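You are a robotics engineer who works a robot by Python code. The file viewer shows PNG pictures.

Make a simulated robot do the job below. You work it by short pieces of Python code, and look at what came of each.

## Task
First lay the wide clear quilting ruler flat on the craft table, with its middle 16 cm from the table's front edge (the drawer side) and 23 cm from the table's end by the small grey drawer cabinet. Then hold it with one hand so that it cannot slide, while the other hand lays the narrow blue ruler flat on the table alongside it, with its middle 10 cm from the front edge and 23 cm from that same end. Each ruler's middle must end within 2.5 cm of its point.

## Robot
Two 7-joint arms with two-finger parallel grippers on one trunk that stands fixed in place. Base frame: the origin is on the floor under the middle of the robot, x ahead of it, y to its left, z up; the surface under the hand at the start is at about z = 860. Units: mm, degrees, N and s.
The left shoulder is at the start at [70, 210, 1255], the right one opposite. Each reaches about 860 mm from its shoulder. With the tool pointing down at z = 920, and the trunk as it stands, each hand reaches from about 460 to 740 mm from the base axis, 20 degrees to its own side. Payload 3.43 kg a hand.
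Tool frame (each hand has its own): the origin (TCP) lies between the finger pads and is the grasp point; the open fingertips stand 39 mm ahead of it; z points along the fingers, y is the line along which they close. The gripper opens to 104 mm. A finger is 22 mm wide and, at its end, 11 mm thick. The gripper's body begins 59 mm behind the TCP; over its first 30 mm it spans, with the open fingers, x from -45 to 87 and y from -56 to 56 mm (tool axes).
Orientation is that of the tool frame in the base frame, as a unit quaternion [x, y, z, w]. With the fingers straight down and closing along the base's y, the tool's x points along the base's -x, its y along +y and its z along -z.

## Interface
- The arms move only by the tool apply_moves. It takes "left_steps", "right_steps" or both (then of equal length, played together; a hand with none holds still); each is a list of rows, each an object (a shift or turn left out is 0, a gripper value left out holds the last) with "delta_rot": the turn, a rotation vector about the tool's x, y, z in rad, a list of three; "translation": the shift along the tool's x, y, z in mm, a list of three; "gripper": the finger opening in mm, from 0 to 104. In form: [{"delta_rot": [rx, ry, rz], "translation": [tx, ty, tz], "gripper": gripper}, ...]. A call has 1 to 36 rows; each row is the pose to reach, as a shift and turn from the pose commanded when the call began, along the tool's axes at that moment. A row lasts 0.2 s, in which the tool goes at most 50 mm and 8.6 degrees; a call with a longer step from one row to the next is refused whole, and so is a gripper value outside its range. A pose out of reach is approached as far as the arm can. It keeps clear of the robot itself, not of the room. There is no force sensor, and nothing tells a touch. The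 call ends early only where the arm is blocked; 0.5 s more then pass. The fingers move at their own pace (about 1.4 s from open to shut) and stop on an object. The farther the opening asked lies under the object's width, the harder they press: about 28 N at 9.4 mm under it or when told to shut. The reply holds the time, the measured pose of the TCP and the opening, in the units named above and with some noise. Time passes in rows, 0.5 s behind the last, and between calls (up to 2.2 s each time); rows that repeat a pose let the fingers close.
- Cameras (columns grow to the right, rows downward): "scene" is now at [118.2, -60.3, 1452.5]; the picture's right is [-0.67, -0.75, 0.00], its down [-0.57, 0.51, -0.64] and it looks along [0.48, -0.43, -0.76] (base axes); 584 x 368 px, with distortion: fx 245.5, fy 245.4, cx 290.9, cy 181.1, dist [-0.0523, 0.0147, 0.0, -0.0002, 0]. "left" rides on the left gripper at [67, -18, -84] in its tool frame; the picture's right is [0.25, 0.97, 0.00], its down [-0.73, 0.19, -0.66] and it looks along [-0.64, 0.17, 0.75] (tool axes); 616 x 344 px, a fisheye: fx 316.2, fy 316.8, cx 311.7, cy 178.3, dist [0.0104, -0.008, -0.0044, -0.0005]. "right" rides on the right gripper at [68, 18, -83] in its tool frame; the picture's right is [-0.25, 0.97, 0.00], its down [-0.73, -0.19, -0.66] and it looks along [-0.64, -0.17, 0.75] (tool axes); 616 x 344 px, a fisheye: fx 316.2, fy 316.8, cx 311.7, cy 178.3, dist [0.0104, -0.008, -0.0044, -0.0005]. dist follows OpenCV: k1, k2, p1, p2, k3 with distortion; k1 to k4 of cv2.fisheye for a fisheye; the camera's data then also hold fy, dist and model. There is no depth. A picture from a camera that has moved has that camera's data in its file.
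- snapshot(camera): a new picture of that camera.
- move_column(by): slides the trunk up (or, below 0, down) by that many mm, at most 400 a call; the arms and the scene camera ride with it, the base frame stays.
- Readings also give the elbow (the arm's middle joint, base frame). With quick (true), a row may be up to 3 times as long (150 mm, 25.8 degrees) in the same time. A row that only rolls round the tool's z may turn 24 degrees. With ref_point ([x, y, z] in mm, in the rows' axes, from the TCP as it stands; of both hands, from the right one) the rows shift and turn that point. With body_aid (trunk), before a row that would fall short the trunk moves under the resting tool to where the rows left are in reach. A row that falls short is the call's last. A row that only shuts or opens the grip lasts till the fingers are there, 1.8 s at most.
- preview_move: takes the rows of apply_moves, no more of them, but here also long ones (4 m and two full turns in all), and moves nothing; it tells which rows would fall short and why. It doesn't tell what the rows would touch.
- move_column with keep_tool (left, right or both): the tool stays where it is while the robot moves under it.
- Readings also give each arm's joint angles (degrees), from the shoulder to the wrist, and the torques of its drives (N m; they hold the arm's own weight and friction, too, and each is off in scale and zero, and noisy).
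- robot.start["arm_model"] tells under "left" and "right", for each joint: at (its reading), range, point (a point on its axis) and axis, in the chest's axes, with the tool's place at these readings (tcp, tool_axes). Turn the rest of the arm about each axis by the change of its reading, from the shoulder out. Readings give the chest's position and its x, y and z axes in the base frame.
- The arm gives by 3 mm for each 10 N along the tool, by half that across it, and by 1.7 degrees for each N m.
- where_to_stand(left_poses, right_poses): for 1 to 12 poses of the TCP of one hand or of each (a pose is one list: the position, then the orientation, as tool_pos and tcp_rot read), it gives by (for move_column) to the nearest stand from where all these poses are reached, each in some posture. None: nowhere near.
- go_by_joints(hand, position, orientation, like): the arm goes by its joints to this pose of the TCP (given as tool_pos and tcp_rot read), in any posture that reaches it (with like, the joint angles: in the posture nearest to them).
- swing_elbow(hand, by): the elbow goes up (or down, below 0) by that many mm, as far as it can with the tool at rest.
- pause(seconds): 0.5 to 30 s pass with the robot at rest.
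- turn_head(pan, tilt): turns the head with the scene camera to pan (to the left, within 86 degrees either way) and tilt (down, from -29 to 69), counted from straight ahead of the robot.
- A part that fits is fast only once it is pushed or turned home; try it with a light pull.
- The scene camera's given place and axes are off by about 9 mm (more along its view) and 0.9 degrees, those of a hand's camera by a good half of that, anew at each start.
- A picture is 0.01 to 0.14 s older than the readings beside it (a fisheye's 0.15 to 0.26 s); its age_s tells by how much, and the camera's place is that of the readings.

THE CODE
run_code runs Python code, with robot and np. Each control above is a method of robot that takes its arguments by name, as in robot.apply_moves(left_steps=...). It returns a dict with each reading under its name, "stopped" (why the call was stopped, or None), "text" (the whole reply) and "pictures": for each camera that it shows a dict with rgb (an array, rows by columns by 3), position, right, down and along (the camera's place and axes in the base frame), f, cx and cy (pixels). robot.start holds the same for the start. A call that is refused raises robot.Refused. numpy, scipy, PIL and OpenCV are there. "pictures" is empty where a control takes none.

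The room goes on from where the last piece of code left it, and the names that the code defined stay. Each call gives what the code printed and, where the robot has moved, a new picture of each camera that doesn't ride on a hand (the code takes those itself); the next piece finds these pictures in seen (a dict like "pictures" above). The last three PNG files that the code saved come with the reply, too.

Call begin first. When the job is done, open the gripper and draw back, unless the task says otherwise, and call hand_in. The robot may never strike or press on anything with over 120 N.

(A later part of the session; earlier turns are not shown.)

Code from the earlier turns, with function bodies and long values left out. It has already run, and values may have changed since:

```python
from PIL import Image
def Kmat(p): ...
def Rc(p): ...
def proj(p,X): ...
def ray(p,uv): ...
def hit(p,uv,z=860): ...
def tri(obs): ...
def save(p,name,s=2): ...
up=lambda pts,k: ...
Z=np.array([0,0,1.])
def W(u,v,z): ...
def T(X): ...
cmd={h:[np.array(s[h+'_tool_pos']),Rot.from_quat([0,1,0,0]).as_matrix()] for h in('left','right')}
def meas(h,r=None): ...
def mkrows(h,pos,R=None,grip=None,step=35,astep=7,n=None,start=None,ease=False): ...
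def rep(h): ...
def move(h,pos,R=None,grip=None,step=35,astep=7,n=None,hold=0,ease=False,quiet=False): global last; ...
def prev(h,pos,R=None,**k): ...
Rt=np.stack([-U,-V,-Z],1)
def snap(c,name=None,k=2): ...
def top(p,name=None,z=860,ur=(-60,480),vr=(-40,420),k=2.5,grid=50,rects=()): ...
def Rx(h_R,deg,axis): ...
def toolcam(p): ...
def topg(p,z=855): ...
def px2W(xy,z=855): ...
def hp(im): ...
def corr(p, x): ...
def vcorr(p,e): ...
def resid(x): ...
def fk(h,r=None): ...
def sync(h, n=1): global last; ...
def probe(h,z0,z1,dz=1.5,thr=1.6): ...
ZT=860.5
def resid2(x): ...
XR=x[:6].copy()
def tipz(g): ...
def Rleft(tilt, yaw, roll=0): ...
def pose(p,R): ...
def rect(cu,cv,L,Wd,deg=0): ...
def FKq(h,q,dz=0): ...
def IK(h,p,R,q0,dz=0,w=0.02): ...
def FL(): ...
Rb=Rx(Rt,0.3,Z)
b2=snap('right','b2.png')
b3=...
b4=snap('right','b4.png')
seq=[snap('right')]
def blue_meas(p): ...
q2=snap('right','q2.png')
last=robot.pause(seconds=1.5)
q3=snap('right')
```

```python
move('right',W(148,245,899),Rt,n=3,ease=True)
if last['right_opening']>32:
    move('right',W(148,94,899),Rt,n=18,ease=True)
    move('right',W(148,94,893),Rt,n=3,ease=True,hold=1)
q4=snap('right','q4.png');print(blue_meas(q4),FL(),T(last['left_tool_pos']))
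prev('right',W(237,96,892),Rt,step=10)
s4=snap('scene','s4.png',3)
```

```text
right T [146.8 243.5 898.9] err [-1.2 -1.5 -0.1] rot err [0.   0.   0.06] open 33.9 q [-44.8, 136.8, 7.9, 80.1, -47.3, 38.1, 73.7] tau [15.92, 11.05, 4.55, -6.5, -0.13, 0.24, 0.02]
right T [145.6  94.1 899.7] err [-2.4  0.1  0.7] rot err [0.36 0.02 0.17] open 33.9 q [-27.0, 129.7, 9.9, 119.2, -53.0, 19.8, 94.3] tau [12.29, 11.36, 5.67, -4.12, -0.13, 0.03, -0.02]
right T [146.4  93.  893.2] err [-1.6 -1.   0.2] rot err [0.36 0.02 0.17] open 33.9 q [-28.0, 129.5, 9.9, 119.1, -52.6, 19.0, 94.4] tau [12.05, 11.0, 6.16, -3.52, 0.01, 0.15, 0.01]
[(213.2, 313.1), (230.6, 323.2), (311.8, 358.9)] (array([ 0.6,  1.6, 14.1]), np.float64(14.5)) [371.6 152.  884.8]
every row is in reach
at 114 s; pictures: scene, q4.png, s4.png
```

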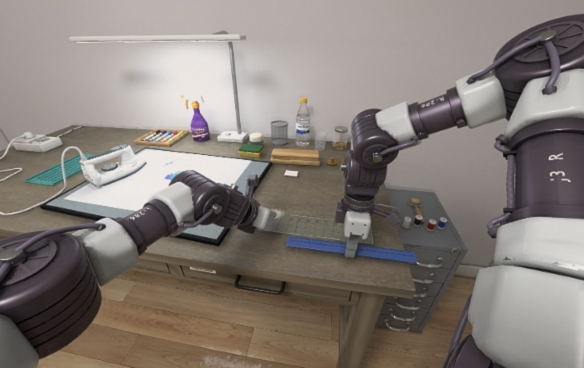

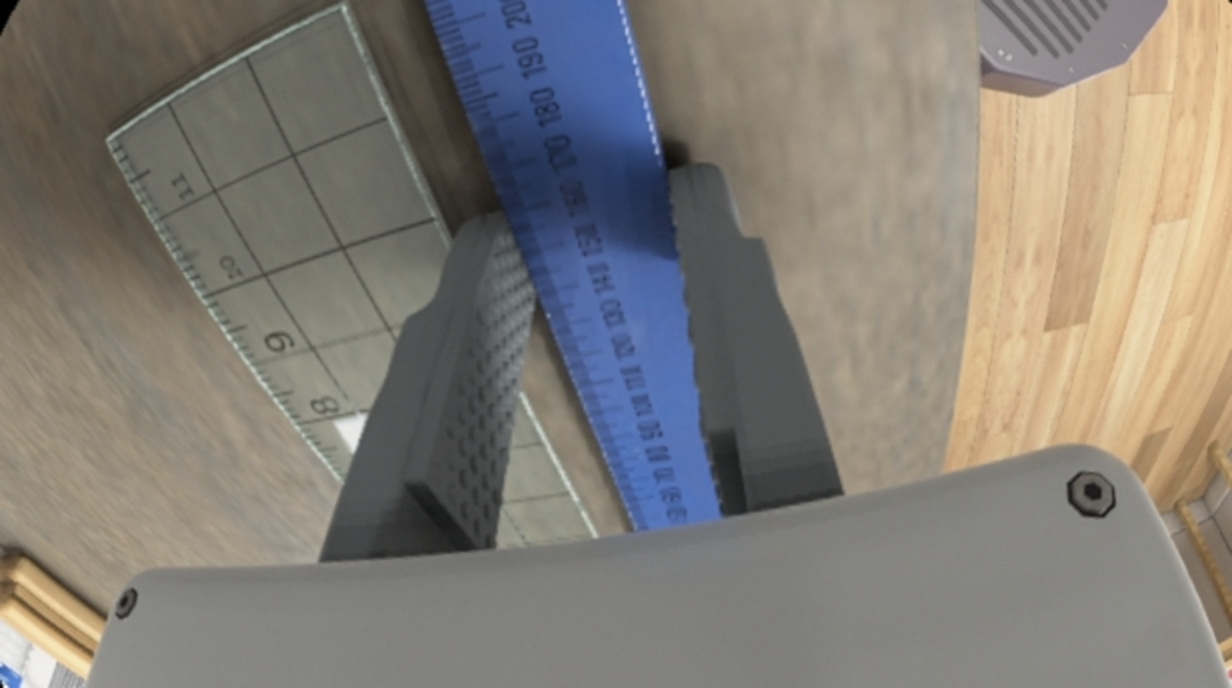

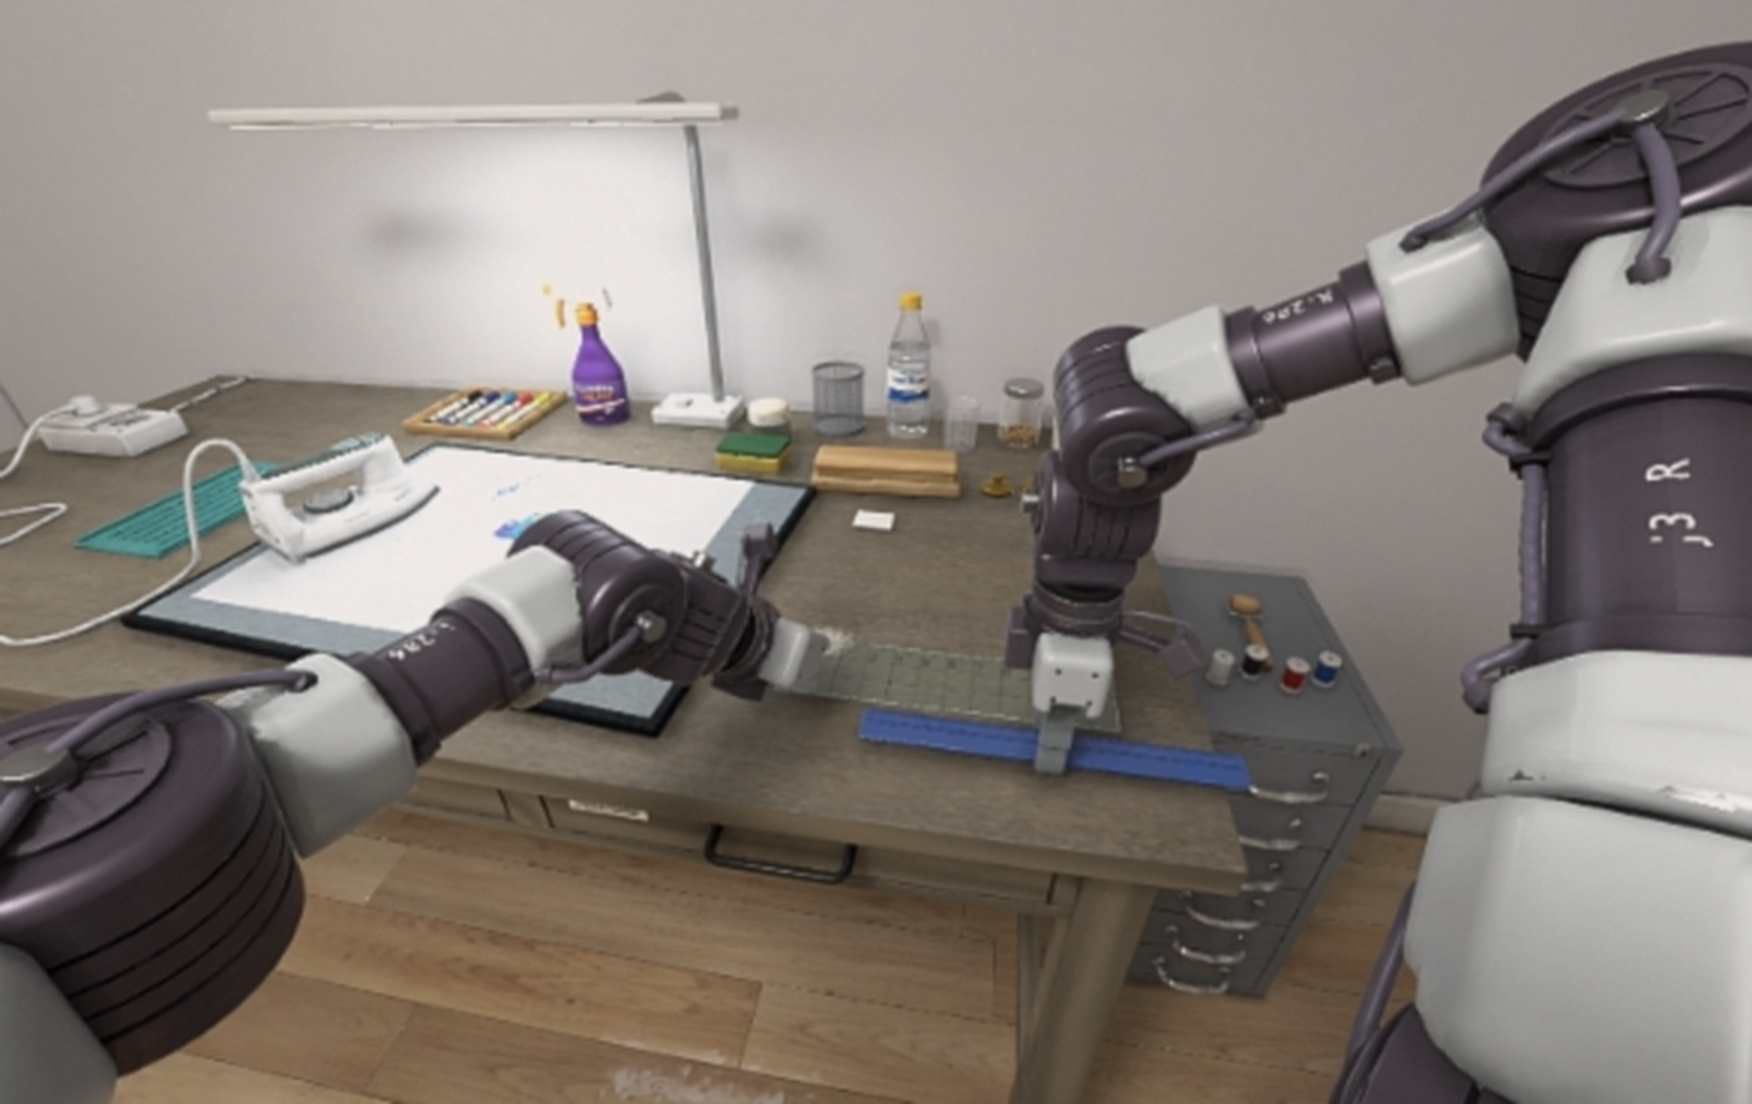

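```python
move('right',W(238,96,892.5),Rt,n=14,ease=True,hold=1)
q5=snap('right','q5.png');print(blue_meas(q5),FL(),T(last['left_tool_pos']))
top(corr(q5,XR),'tq5.png',z=ZT+3,ur=(160,360),vr=(-10,220),k=4.5,grid=10,rects=[rect(237.5,166,304.8,76.2,0)])
l5=snap('left','l5.png')
```

```text
right T [237.2  96.6 892.2] err [-0.8  0.6 -0.3] rot err [0.36 0.02 0.17] open 33.9 q [-42.5, 137.4, 26.5, 111.1, -53.4, 21.8, 101.9] tau [15.28, 7.82, 6.35, -4.35, -0.12, 0.18, 0.03]
[(212.9, 313.0), (230.5, 323.7), (311.6, 358.3)] (array([ 0.2,  1.2, 13.6]), np.float64(13.9)) [371.5 151.8 884.8]
at 117 s; pictures: scene, q5.png, tq5.png, l5.png
```

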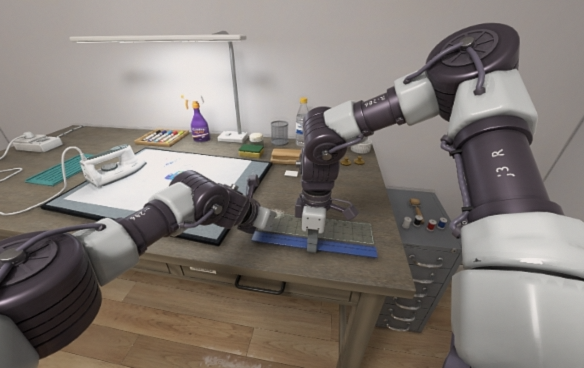

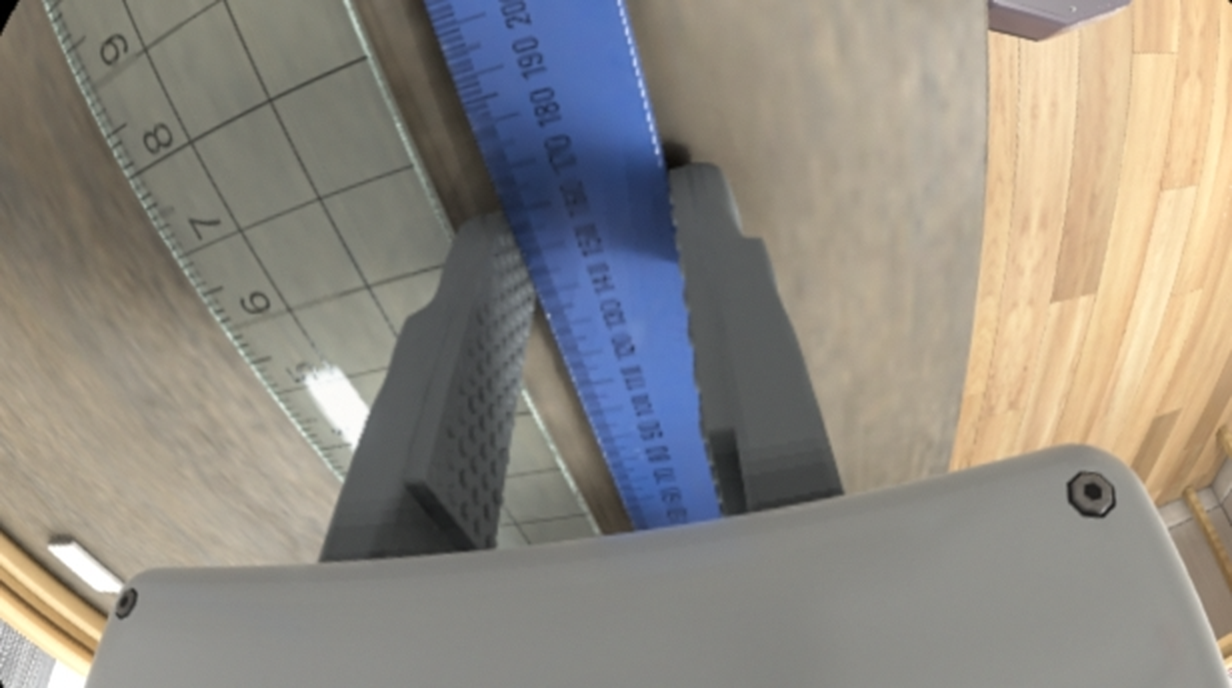

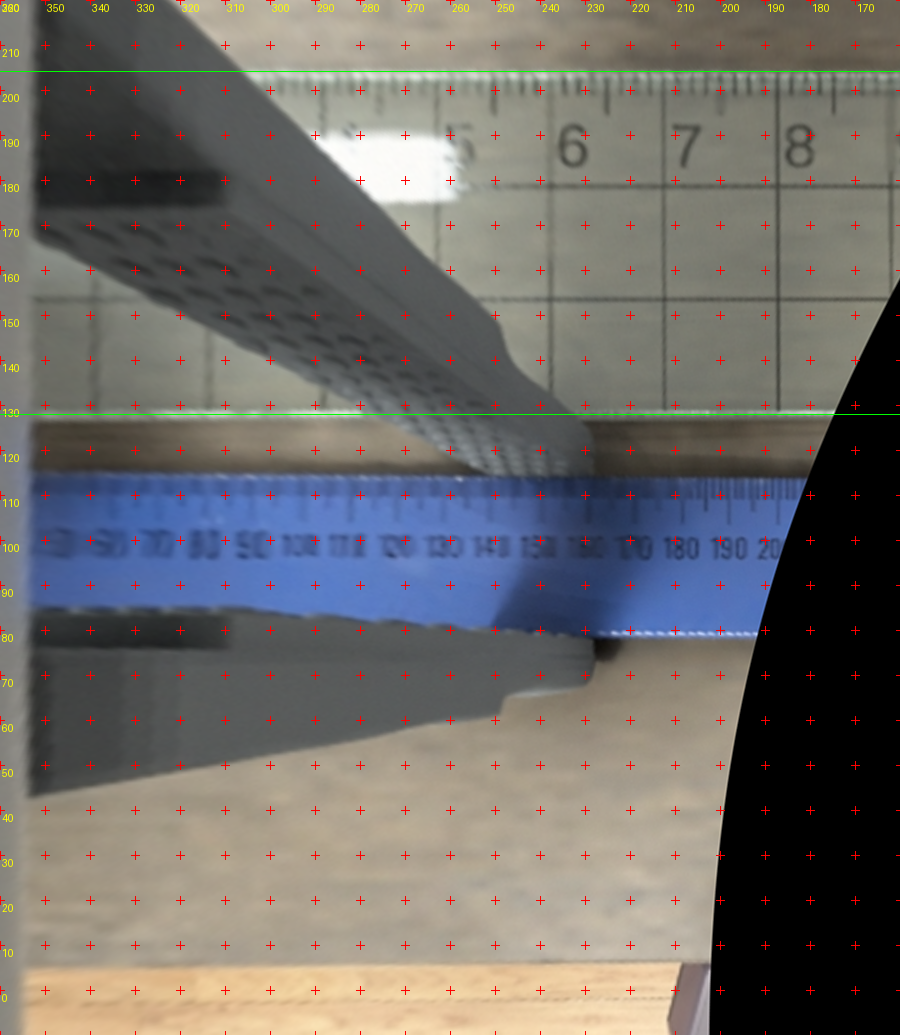

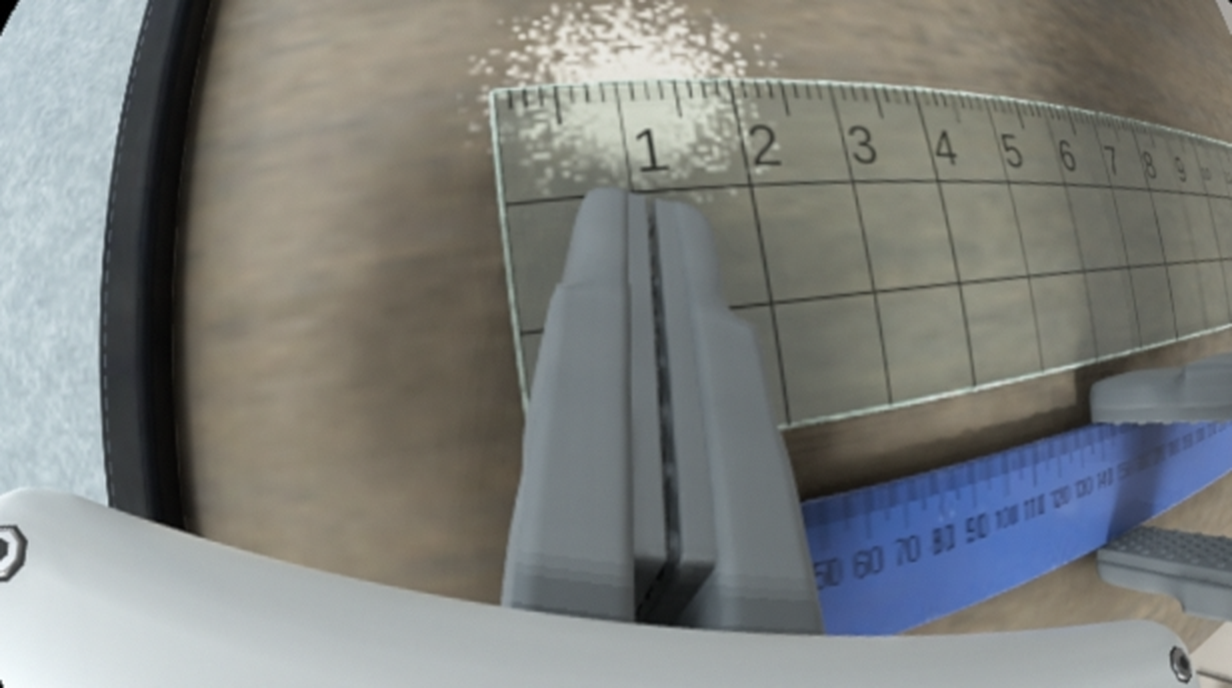

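```python
move('right',W(238,97,889.5),Rt,n=3,hold=1)
lg=probe('right',888.5,884.5,dz=1.0,thr=1.8)
q6=snap('right','q6.png');print(blue_meas(q6),FL())
l6=snap('left','l6.png')
```

```text
right T [235.7  96.7 890.8] err [-2.3 -0.3  1.3] rot err [0.36 0.02 0.17] open 33.9 q [-42.8, 137.3, 26.3, 111.1, -53.2, 21.4, 101.8] tau [15.04, 8.57, 6.05, -4.3, -0.07, 0.15, 0.05]
888.5 meas [235.6  96.5 890.3] e 1.8 Fz -0.0 rot [0.4 0.  0.2] [15.09  7.34  5.36 -4.12 -0.07  0.13  0.09] 33.9
887.5 meas [235.3  96.6 887.9] e 0.4 Fz -0.0 rot [0.4 0.  0.2] [14.95  7.03  5.74 -4.31 -0.1   0.1   0.03] 33.9
886.5 meas [235.   97.  888.1] e 1.6 Fz -0.9 rot [0.4 0.  0.2] [15.44  7.54  5.59 -4.12 -0.11  0.12 -0.01] 33.9
885.5 meas [235.4  96.4 886.6] e 1.1 Fz -1.1 rot [ 0.3 -0.   0.2] [14.88  7.81  6.7  -4.1   0.03  0.12  0.06] 33.9
884.5 meas [235.6  96.4 886.5] e 2.0 Fz 1.2 rot [ 0.3 -0.   0.2] [13.98  8.08  5.84 -4.12  0.56 -0.31  0.01] 33.9
[(213.6, 312.6), (230.8, 323.2), (311.8, 358.3)] (array([ 1. ,  0.8, 13.5]), np.float64(13.7))
at 121 s; pictures: scene, q6.png, l6.png
```

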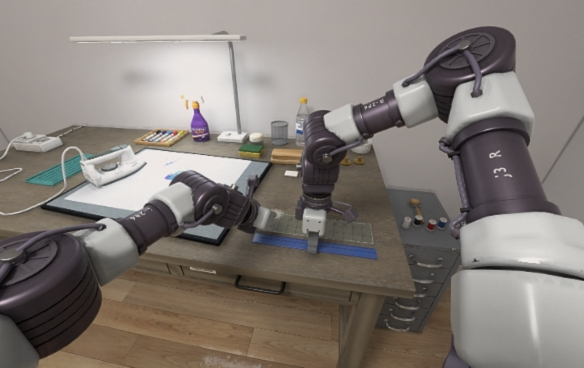

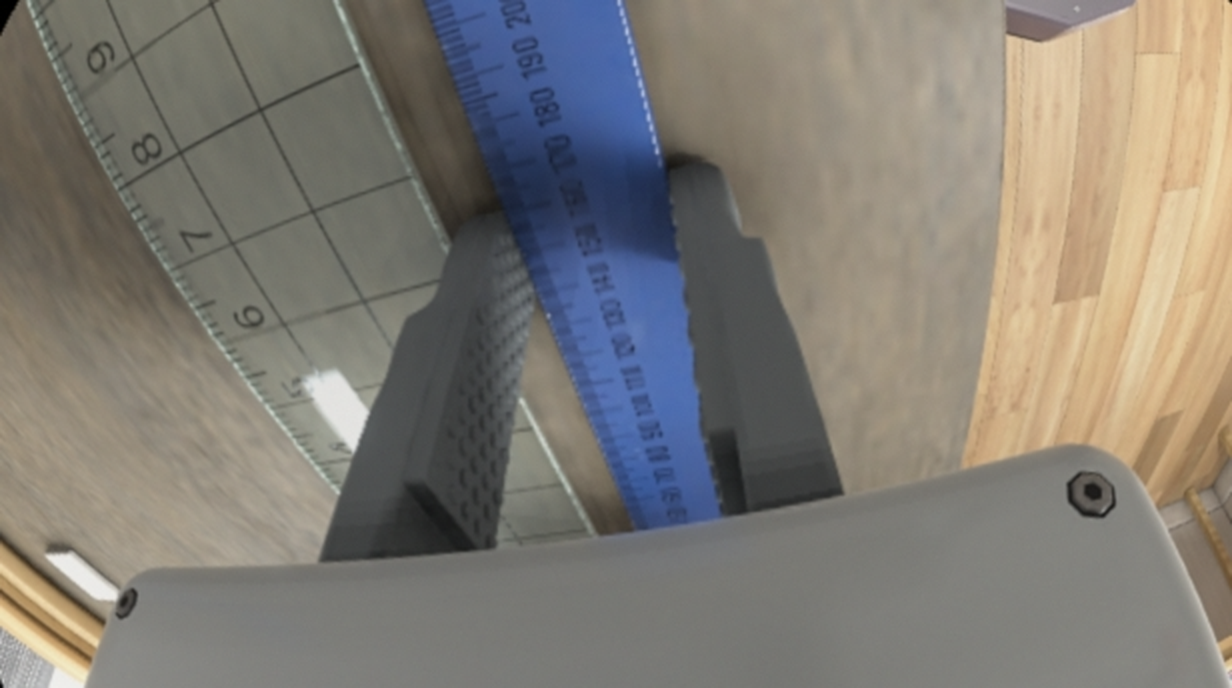

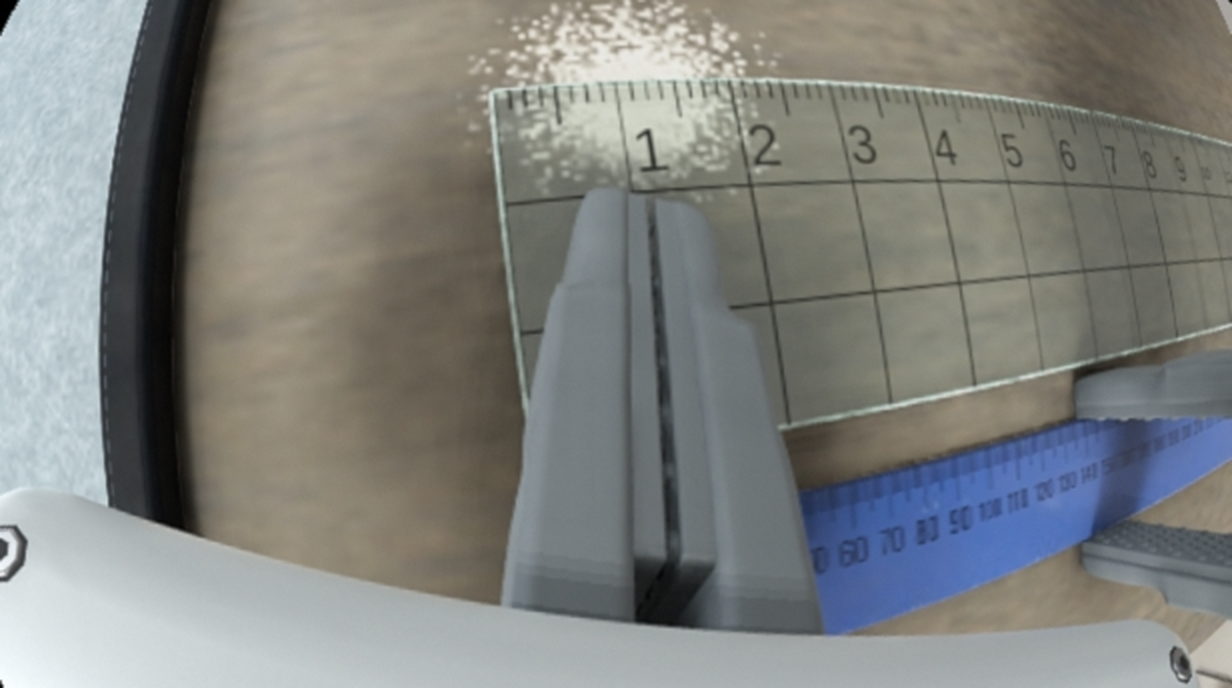

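```python
move('right',cmd['right'][0],grip=38,hold=2)
move('right',cmd['right'][0]+Z*12,step=3)
q7=snap('right','q7.png')
move('right',cmd['right'][0]+Z*35,step=12)
move('right',W(60,120,1000),Rt,grip=104,step=25,hold=2)
print(FL(),T(last['left_tool_pos']))
q8=snap('right','q8.png')
top(corr(q8,XR),'tq8.png',z=ZT+1.5,ur=(-30,460),vr=(-20,260),k=3,rects=[rect(237.5,166,304.8,76.2,0),rect(237.5,96.5,311,34,0)])
```

```text
right T [236.1  96.4 887.7] err [-1.9 -0.6  3.2] rot err [ 0.15 -0.06  0.17] open 37.6 q [-43.3, 137.3, 26.3, 111.3, -52.9, 20.7, 102.1] tau [13.56, 7.38, 5.08, -4.09, 0.12, -0.02, 0.03]
right T [236.4  95.6 896.7] err [-1.6 -1.4  0.2] rot err [0.36 0.02 0.17] open 38.2 q [-42.2, 137.0, 27.3, 111.1, -54.6, 22.1, 101.6] tau [15.72, 7.91, 6.37, -4.52, -0.29, 0.25, -0.03]
right T [236.7  97.7 933.3] err [-1.3  0.7  1.8] rot err [0.32 0.13 0.17] open 38.2 q [-38.3, 136.9, 29.3, 110.1, -59.1, 26.3, 100.2] tau [15.16, 7.76, 6.01, -5.13, -0.21, 0.24, -0.03]
right T [ 57.4 119.1 998.4] err [-2.6 -0.9 -1.6] rot err [ 0.19 -0.17  0.17] open 104.1 q [-3.2, 128.1, -1.3, 111.1, -69.8, 33.2, 73.1] tau [8.35, 15.11, 6.68, -5.36, -0.2, 0.08, 0.02]
(array([-0.3,  2.3, 12.6]), np.float64(13.2)) [369.9 150.9 885.4]
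at 126 s; pictures: scene, q7.png, q8.png, tq8.png
```

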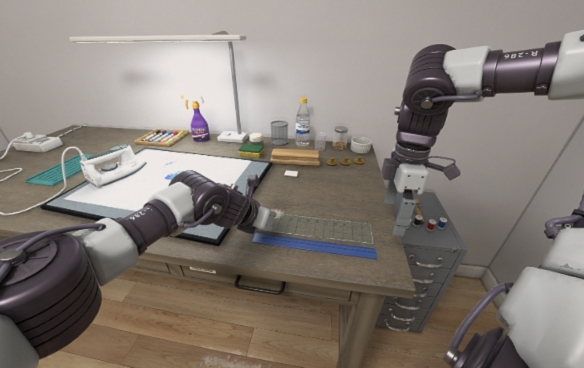

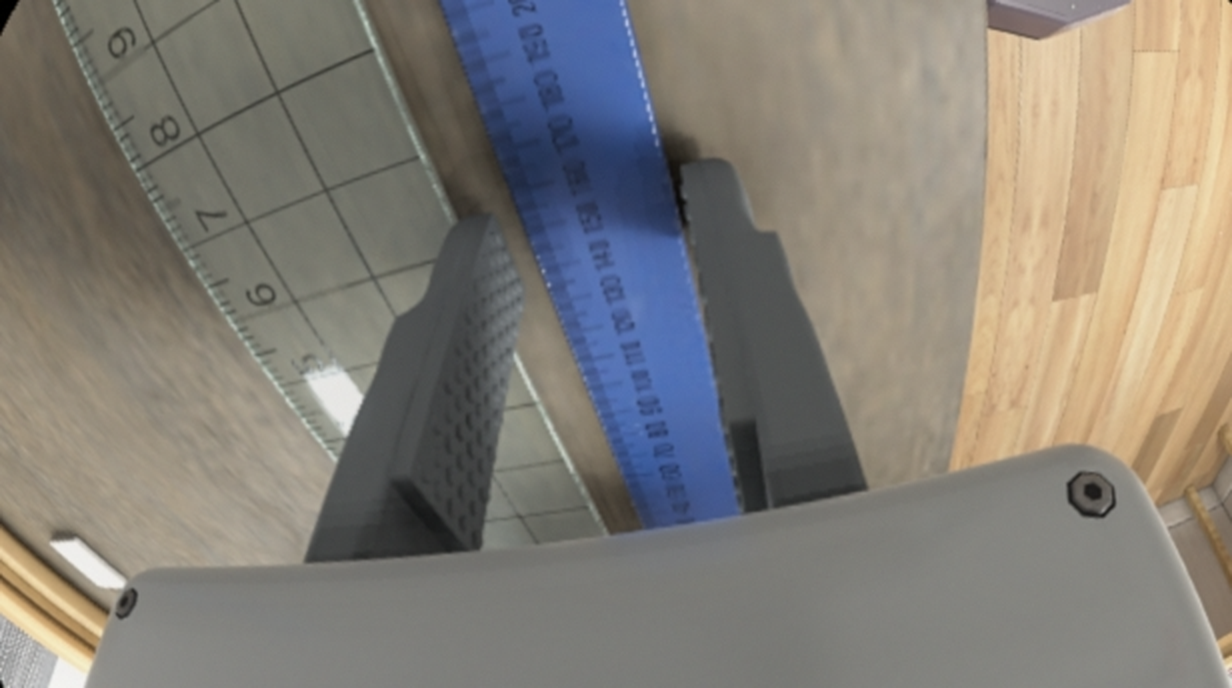

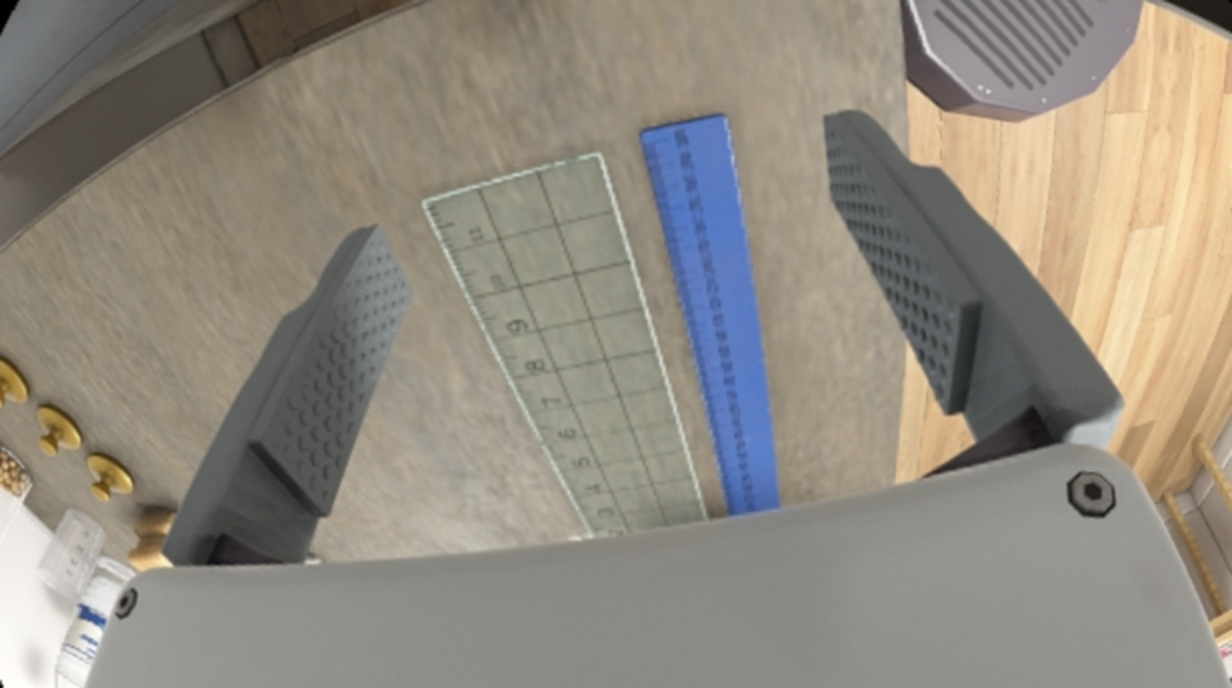

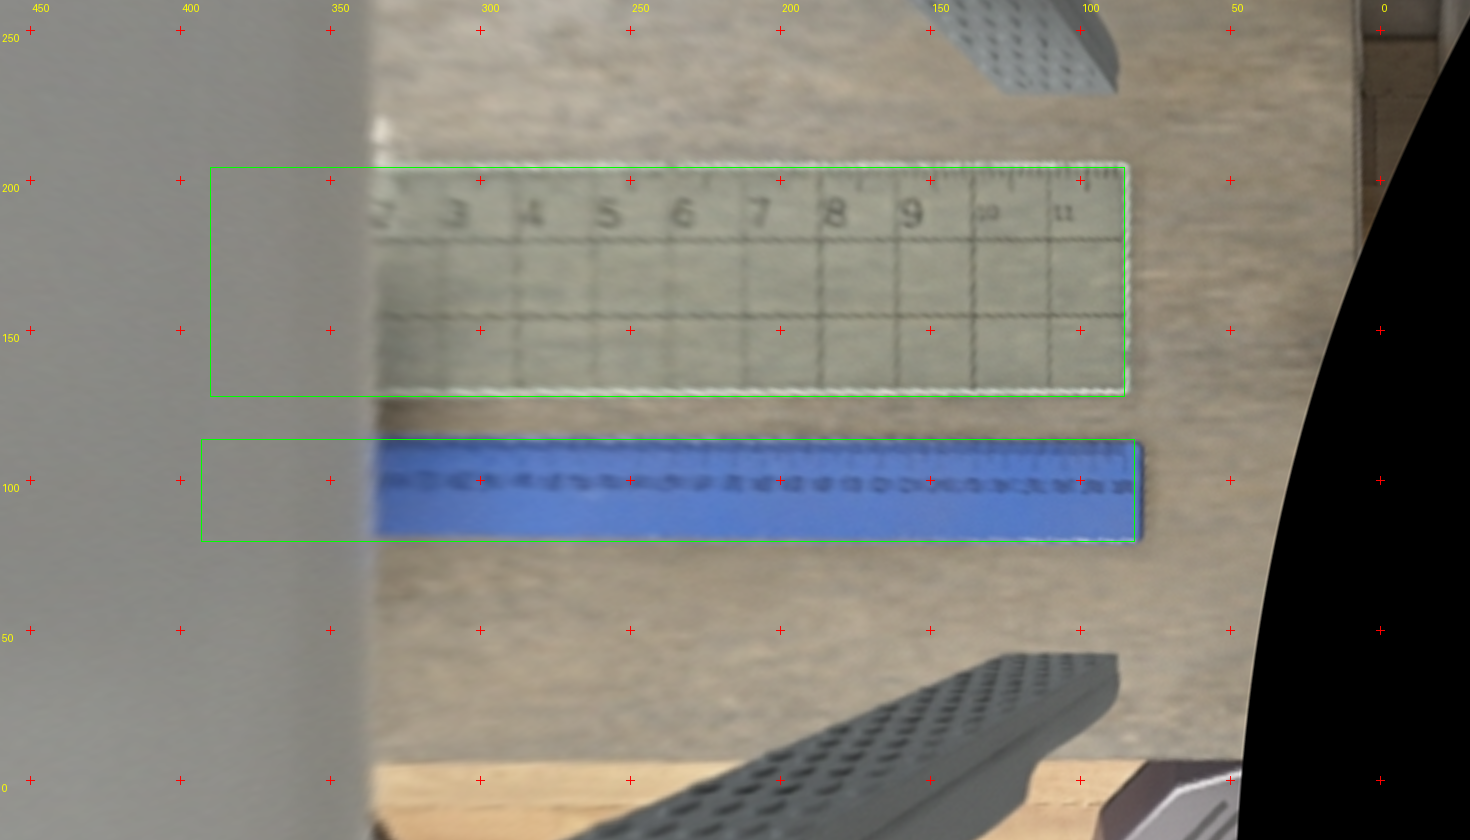

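```python
move('left',cmd['left'][0]+Z*14,step=3)
move('left',cmd['left'][0]+Z*60,step=15)
move('left',W(420,10,1040),grip=104,step=22,hold=1)
move('right',W(15,120,1085),Rt,step=25,hold=2)
fin=snap('right','fin.png')
top(corr(fin,XR),'tfin.png',z=ZT+1.5,ur=(-30,460),vr=(-20,260),k=3,rects=[rect(238.5,165,304.8,76.2,0),rect(238.5,105,311,34,0)])
sf=snap('scene','sf.png',3)
```

```text
left T [370. 153. 891.] err [ 0.1  2.2 -1.5] rot err [-0.02 -0.21 -0.11] open 0.0 q [92.1, -15.9, -96.9, 54.9, -40.3, -1.1, -80.7] tau [22.24, -0.18, 7.18, -1.58, 1.46, -0.14, -0.05]
left T [368.5 150.2 950.4] err [-1.4 -0.6 -2.1] rot err [ 0.02 -0.07 -0.17] open 0.0 q [98.4, -15.7, -93.4, 55.6, -45.2, 1.6, -77.9] tau [21.38, 2.37, 7.38, -1.68, 1.33, -0.16, 0.09]
left T [ 419.9   11.5 1038.4] err [-0.1  1.5 -1.6] rot err [ 0.04 -0.16  0.07] open 103.8 q [105.9, 9.2, -82.9, 95.5, -57.1, -3.4, -62.5] tau [19.82, 2.19, 8.57, -1.88, 1.37, -0.36, -0.08]
right T [  13.9  120.7 1084.4] err [-1.1  0.7 -0.6] rot err [ 0.3  -0.13  0.06] open 104.1 q [3.9, 138.7, -10.0, 101.8, -73.2, 46.3, 58.1] tau [7.77, 13.99, 4.84, -5.84, -0.18, 0.05, -0.01]
at 132 s; pictures: scene, fin.png, tfin.png, sf.png
```

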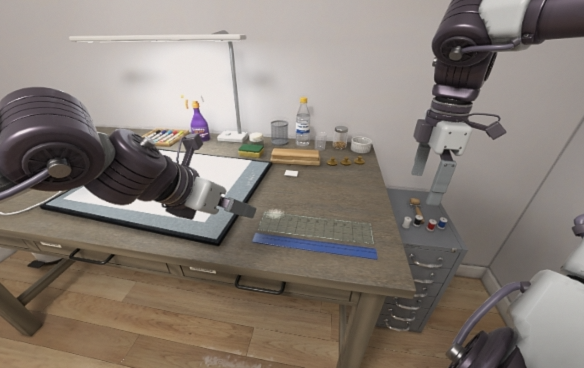

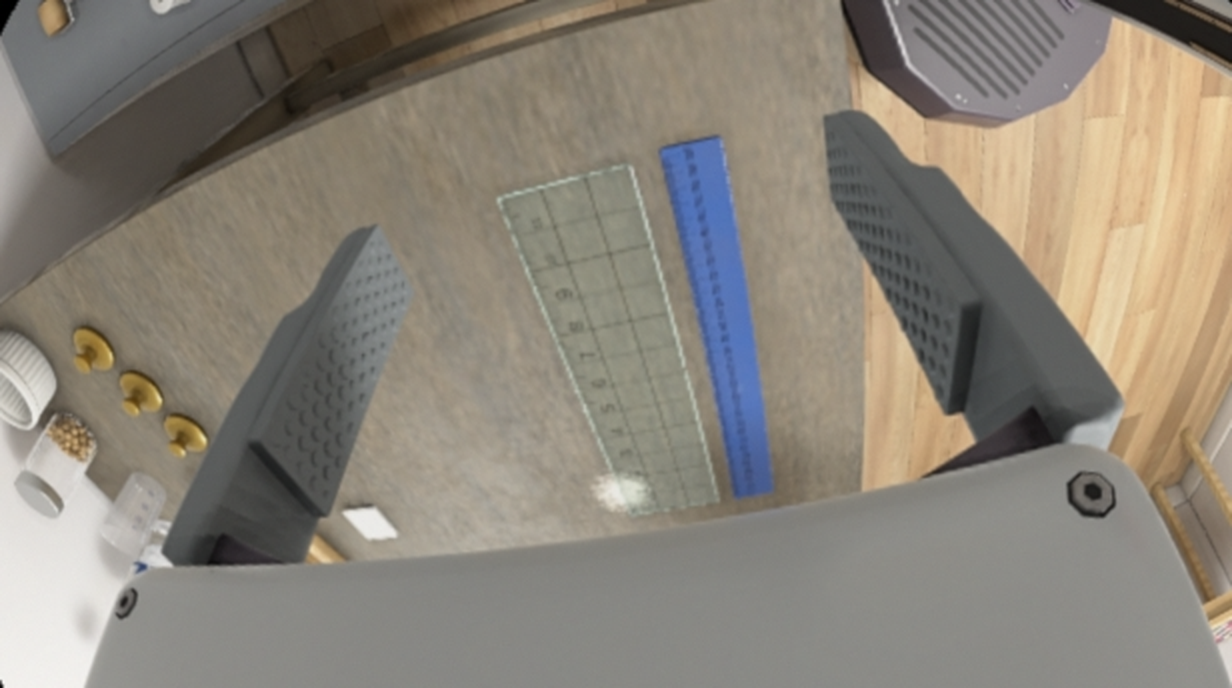

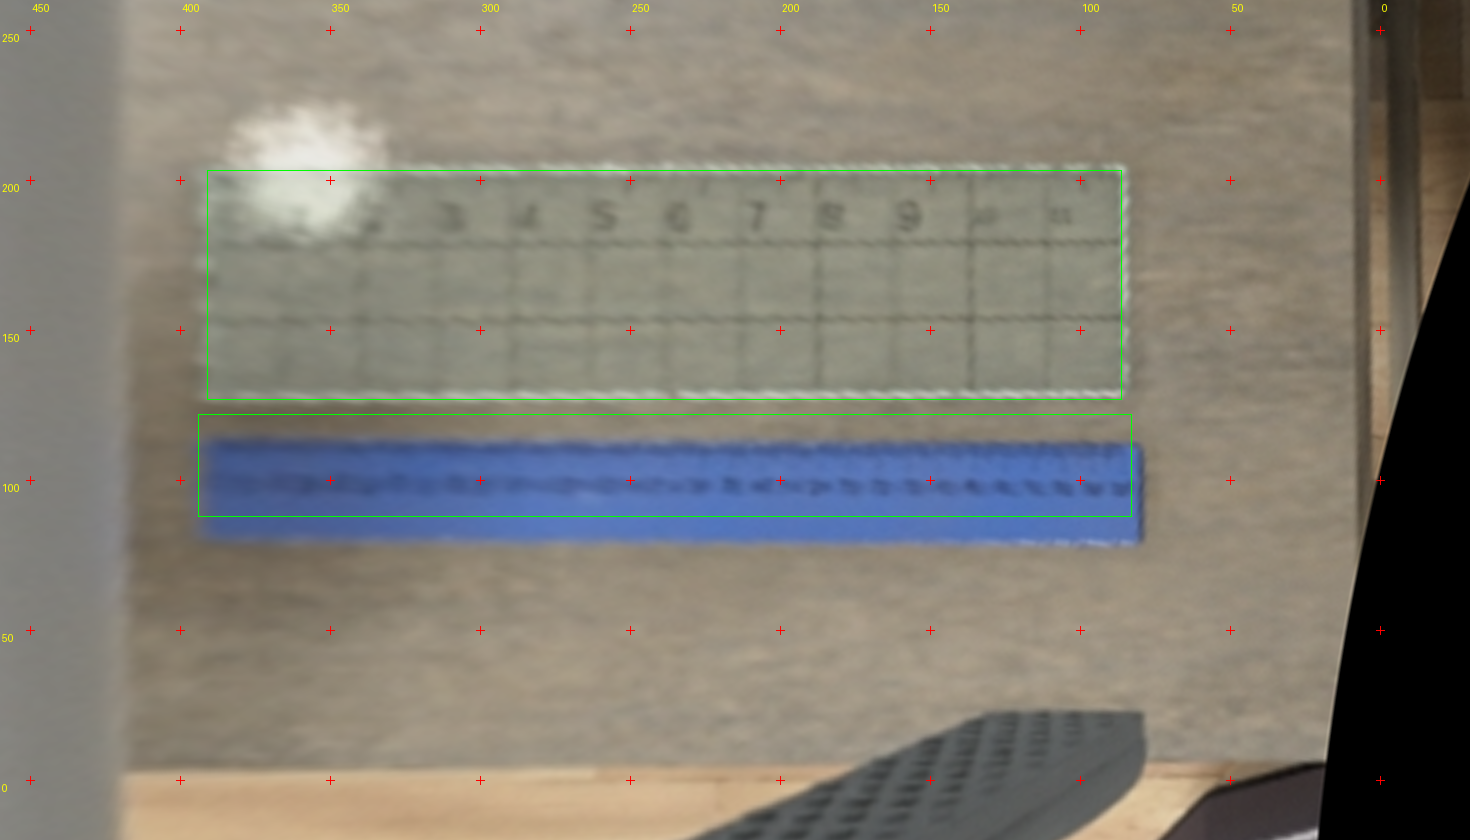

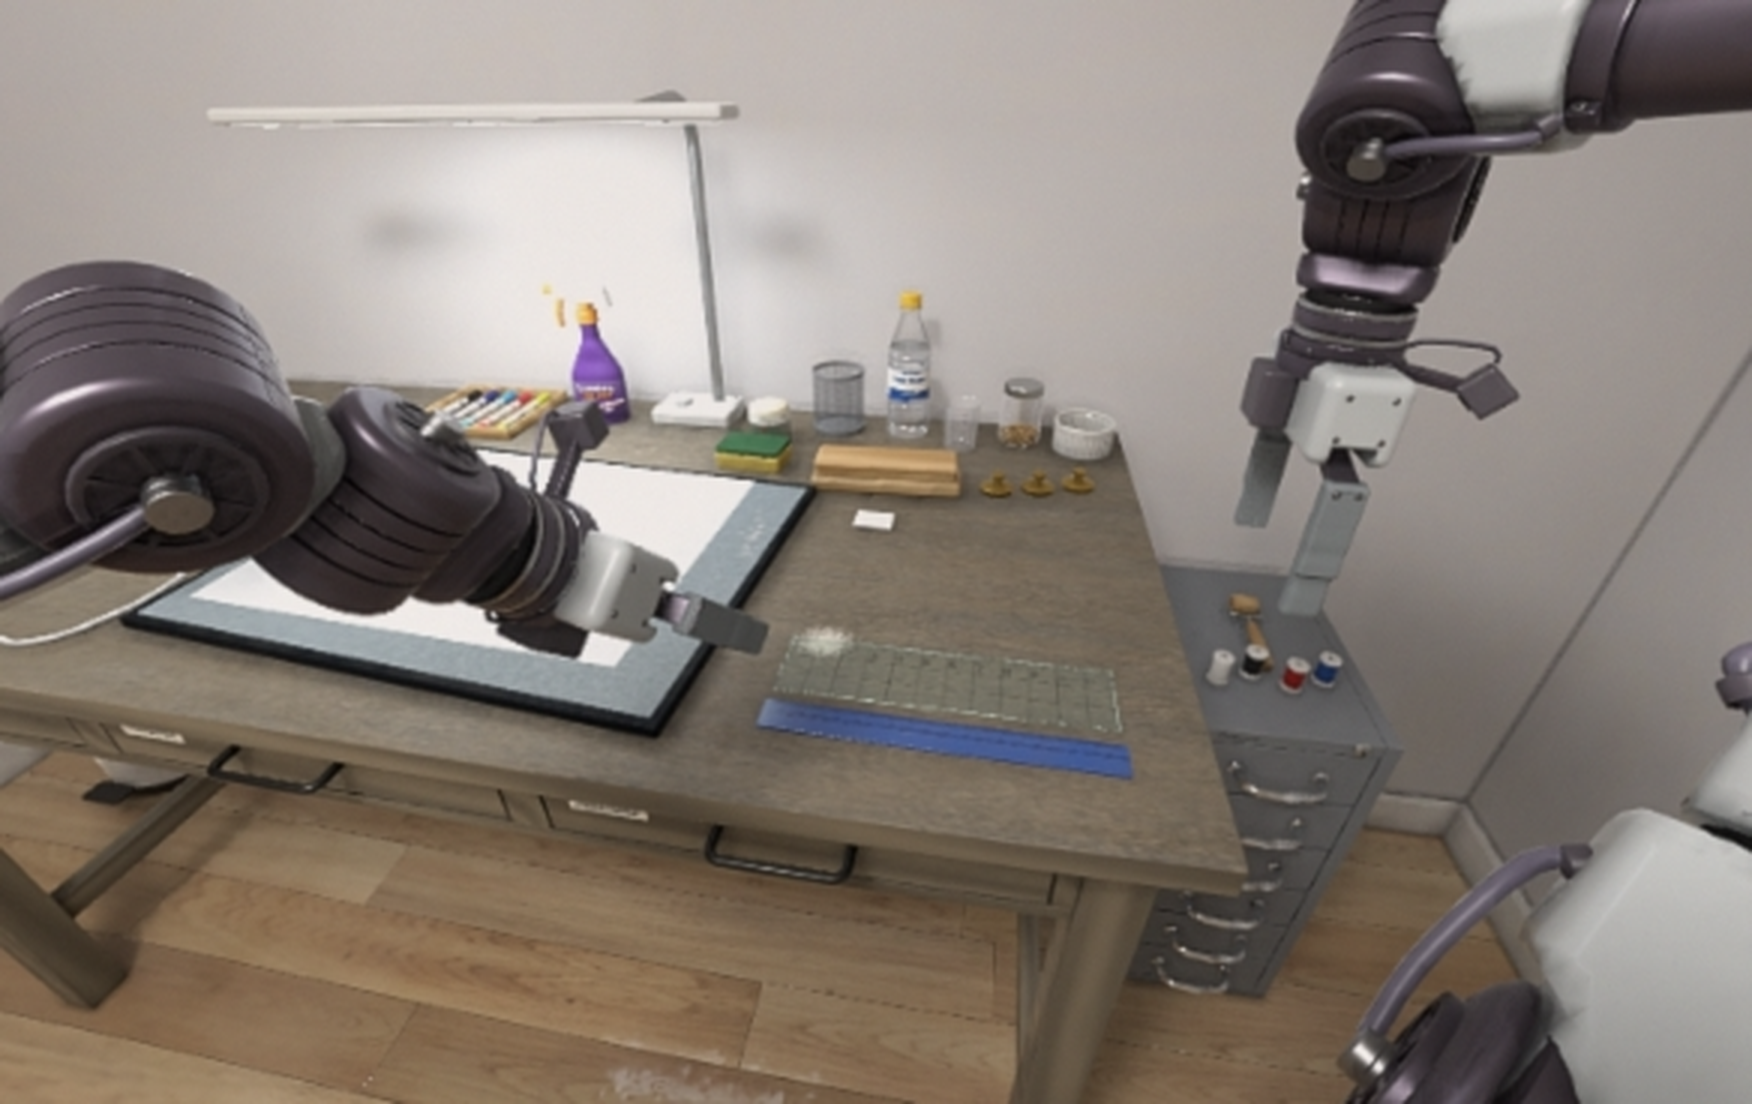

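Request:
hand_in()

```text
Handed in.
```

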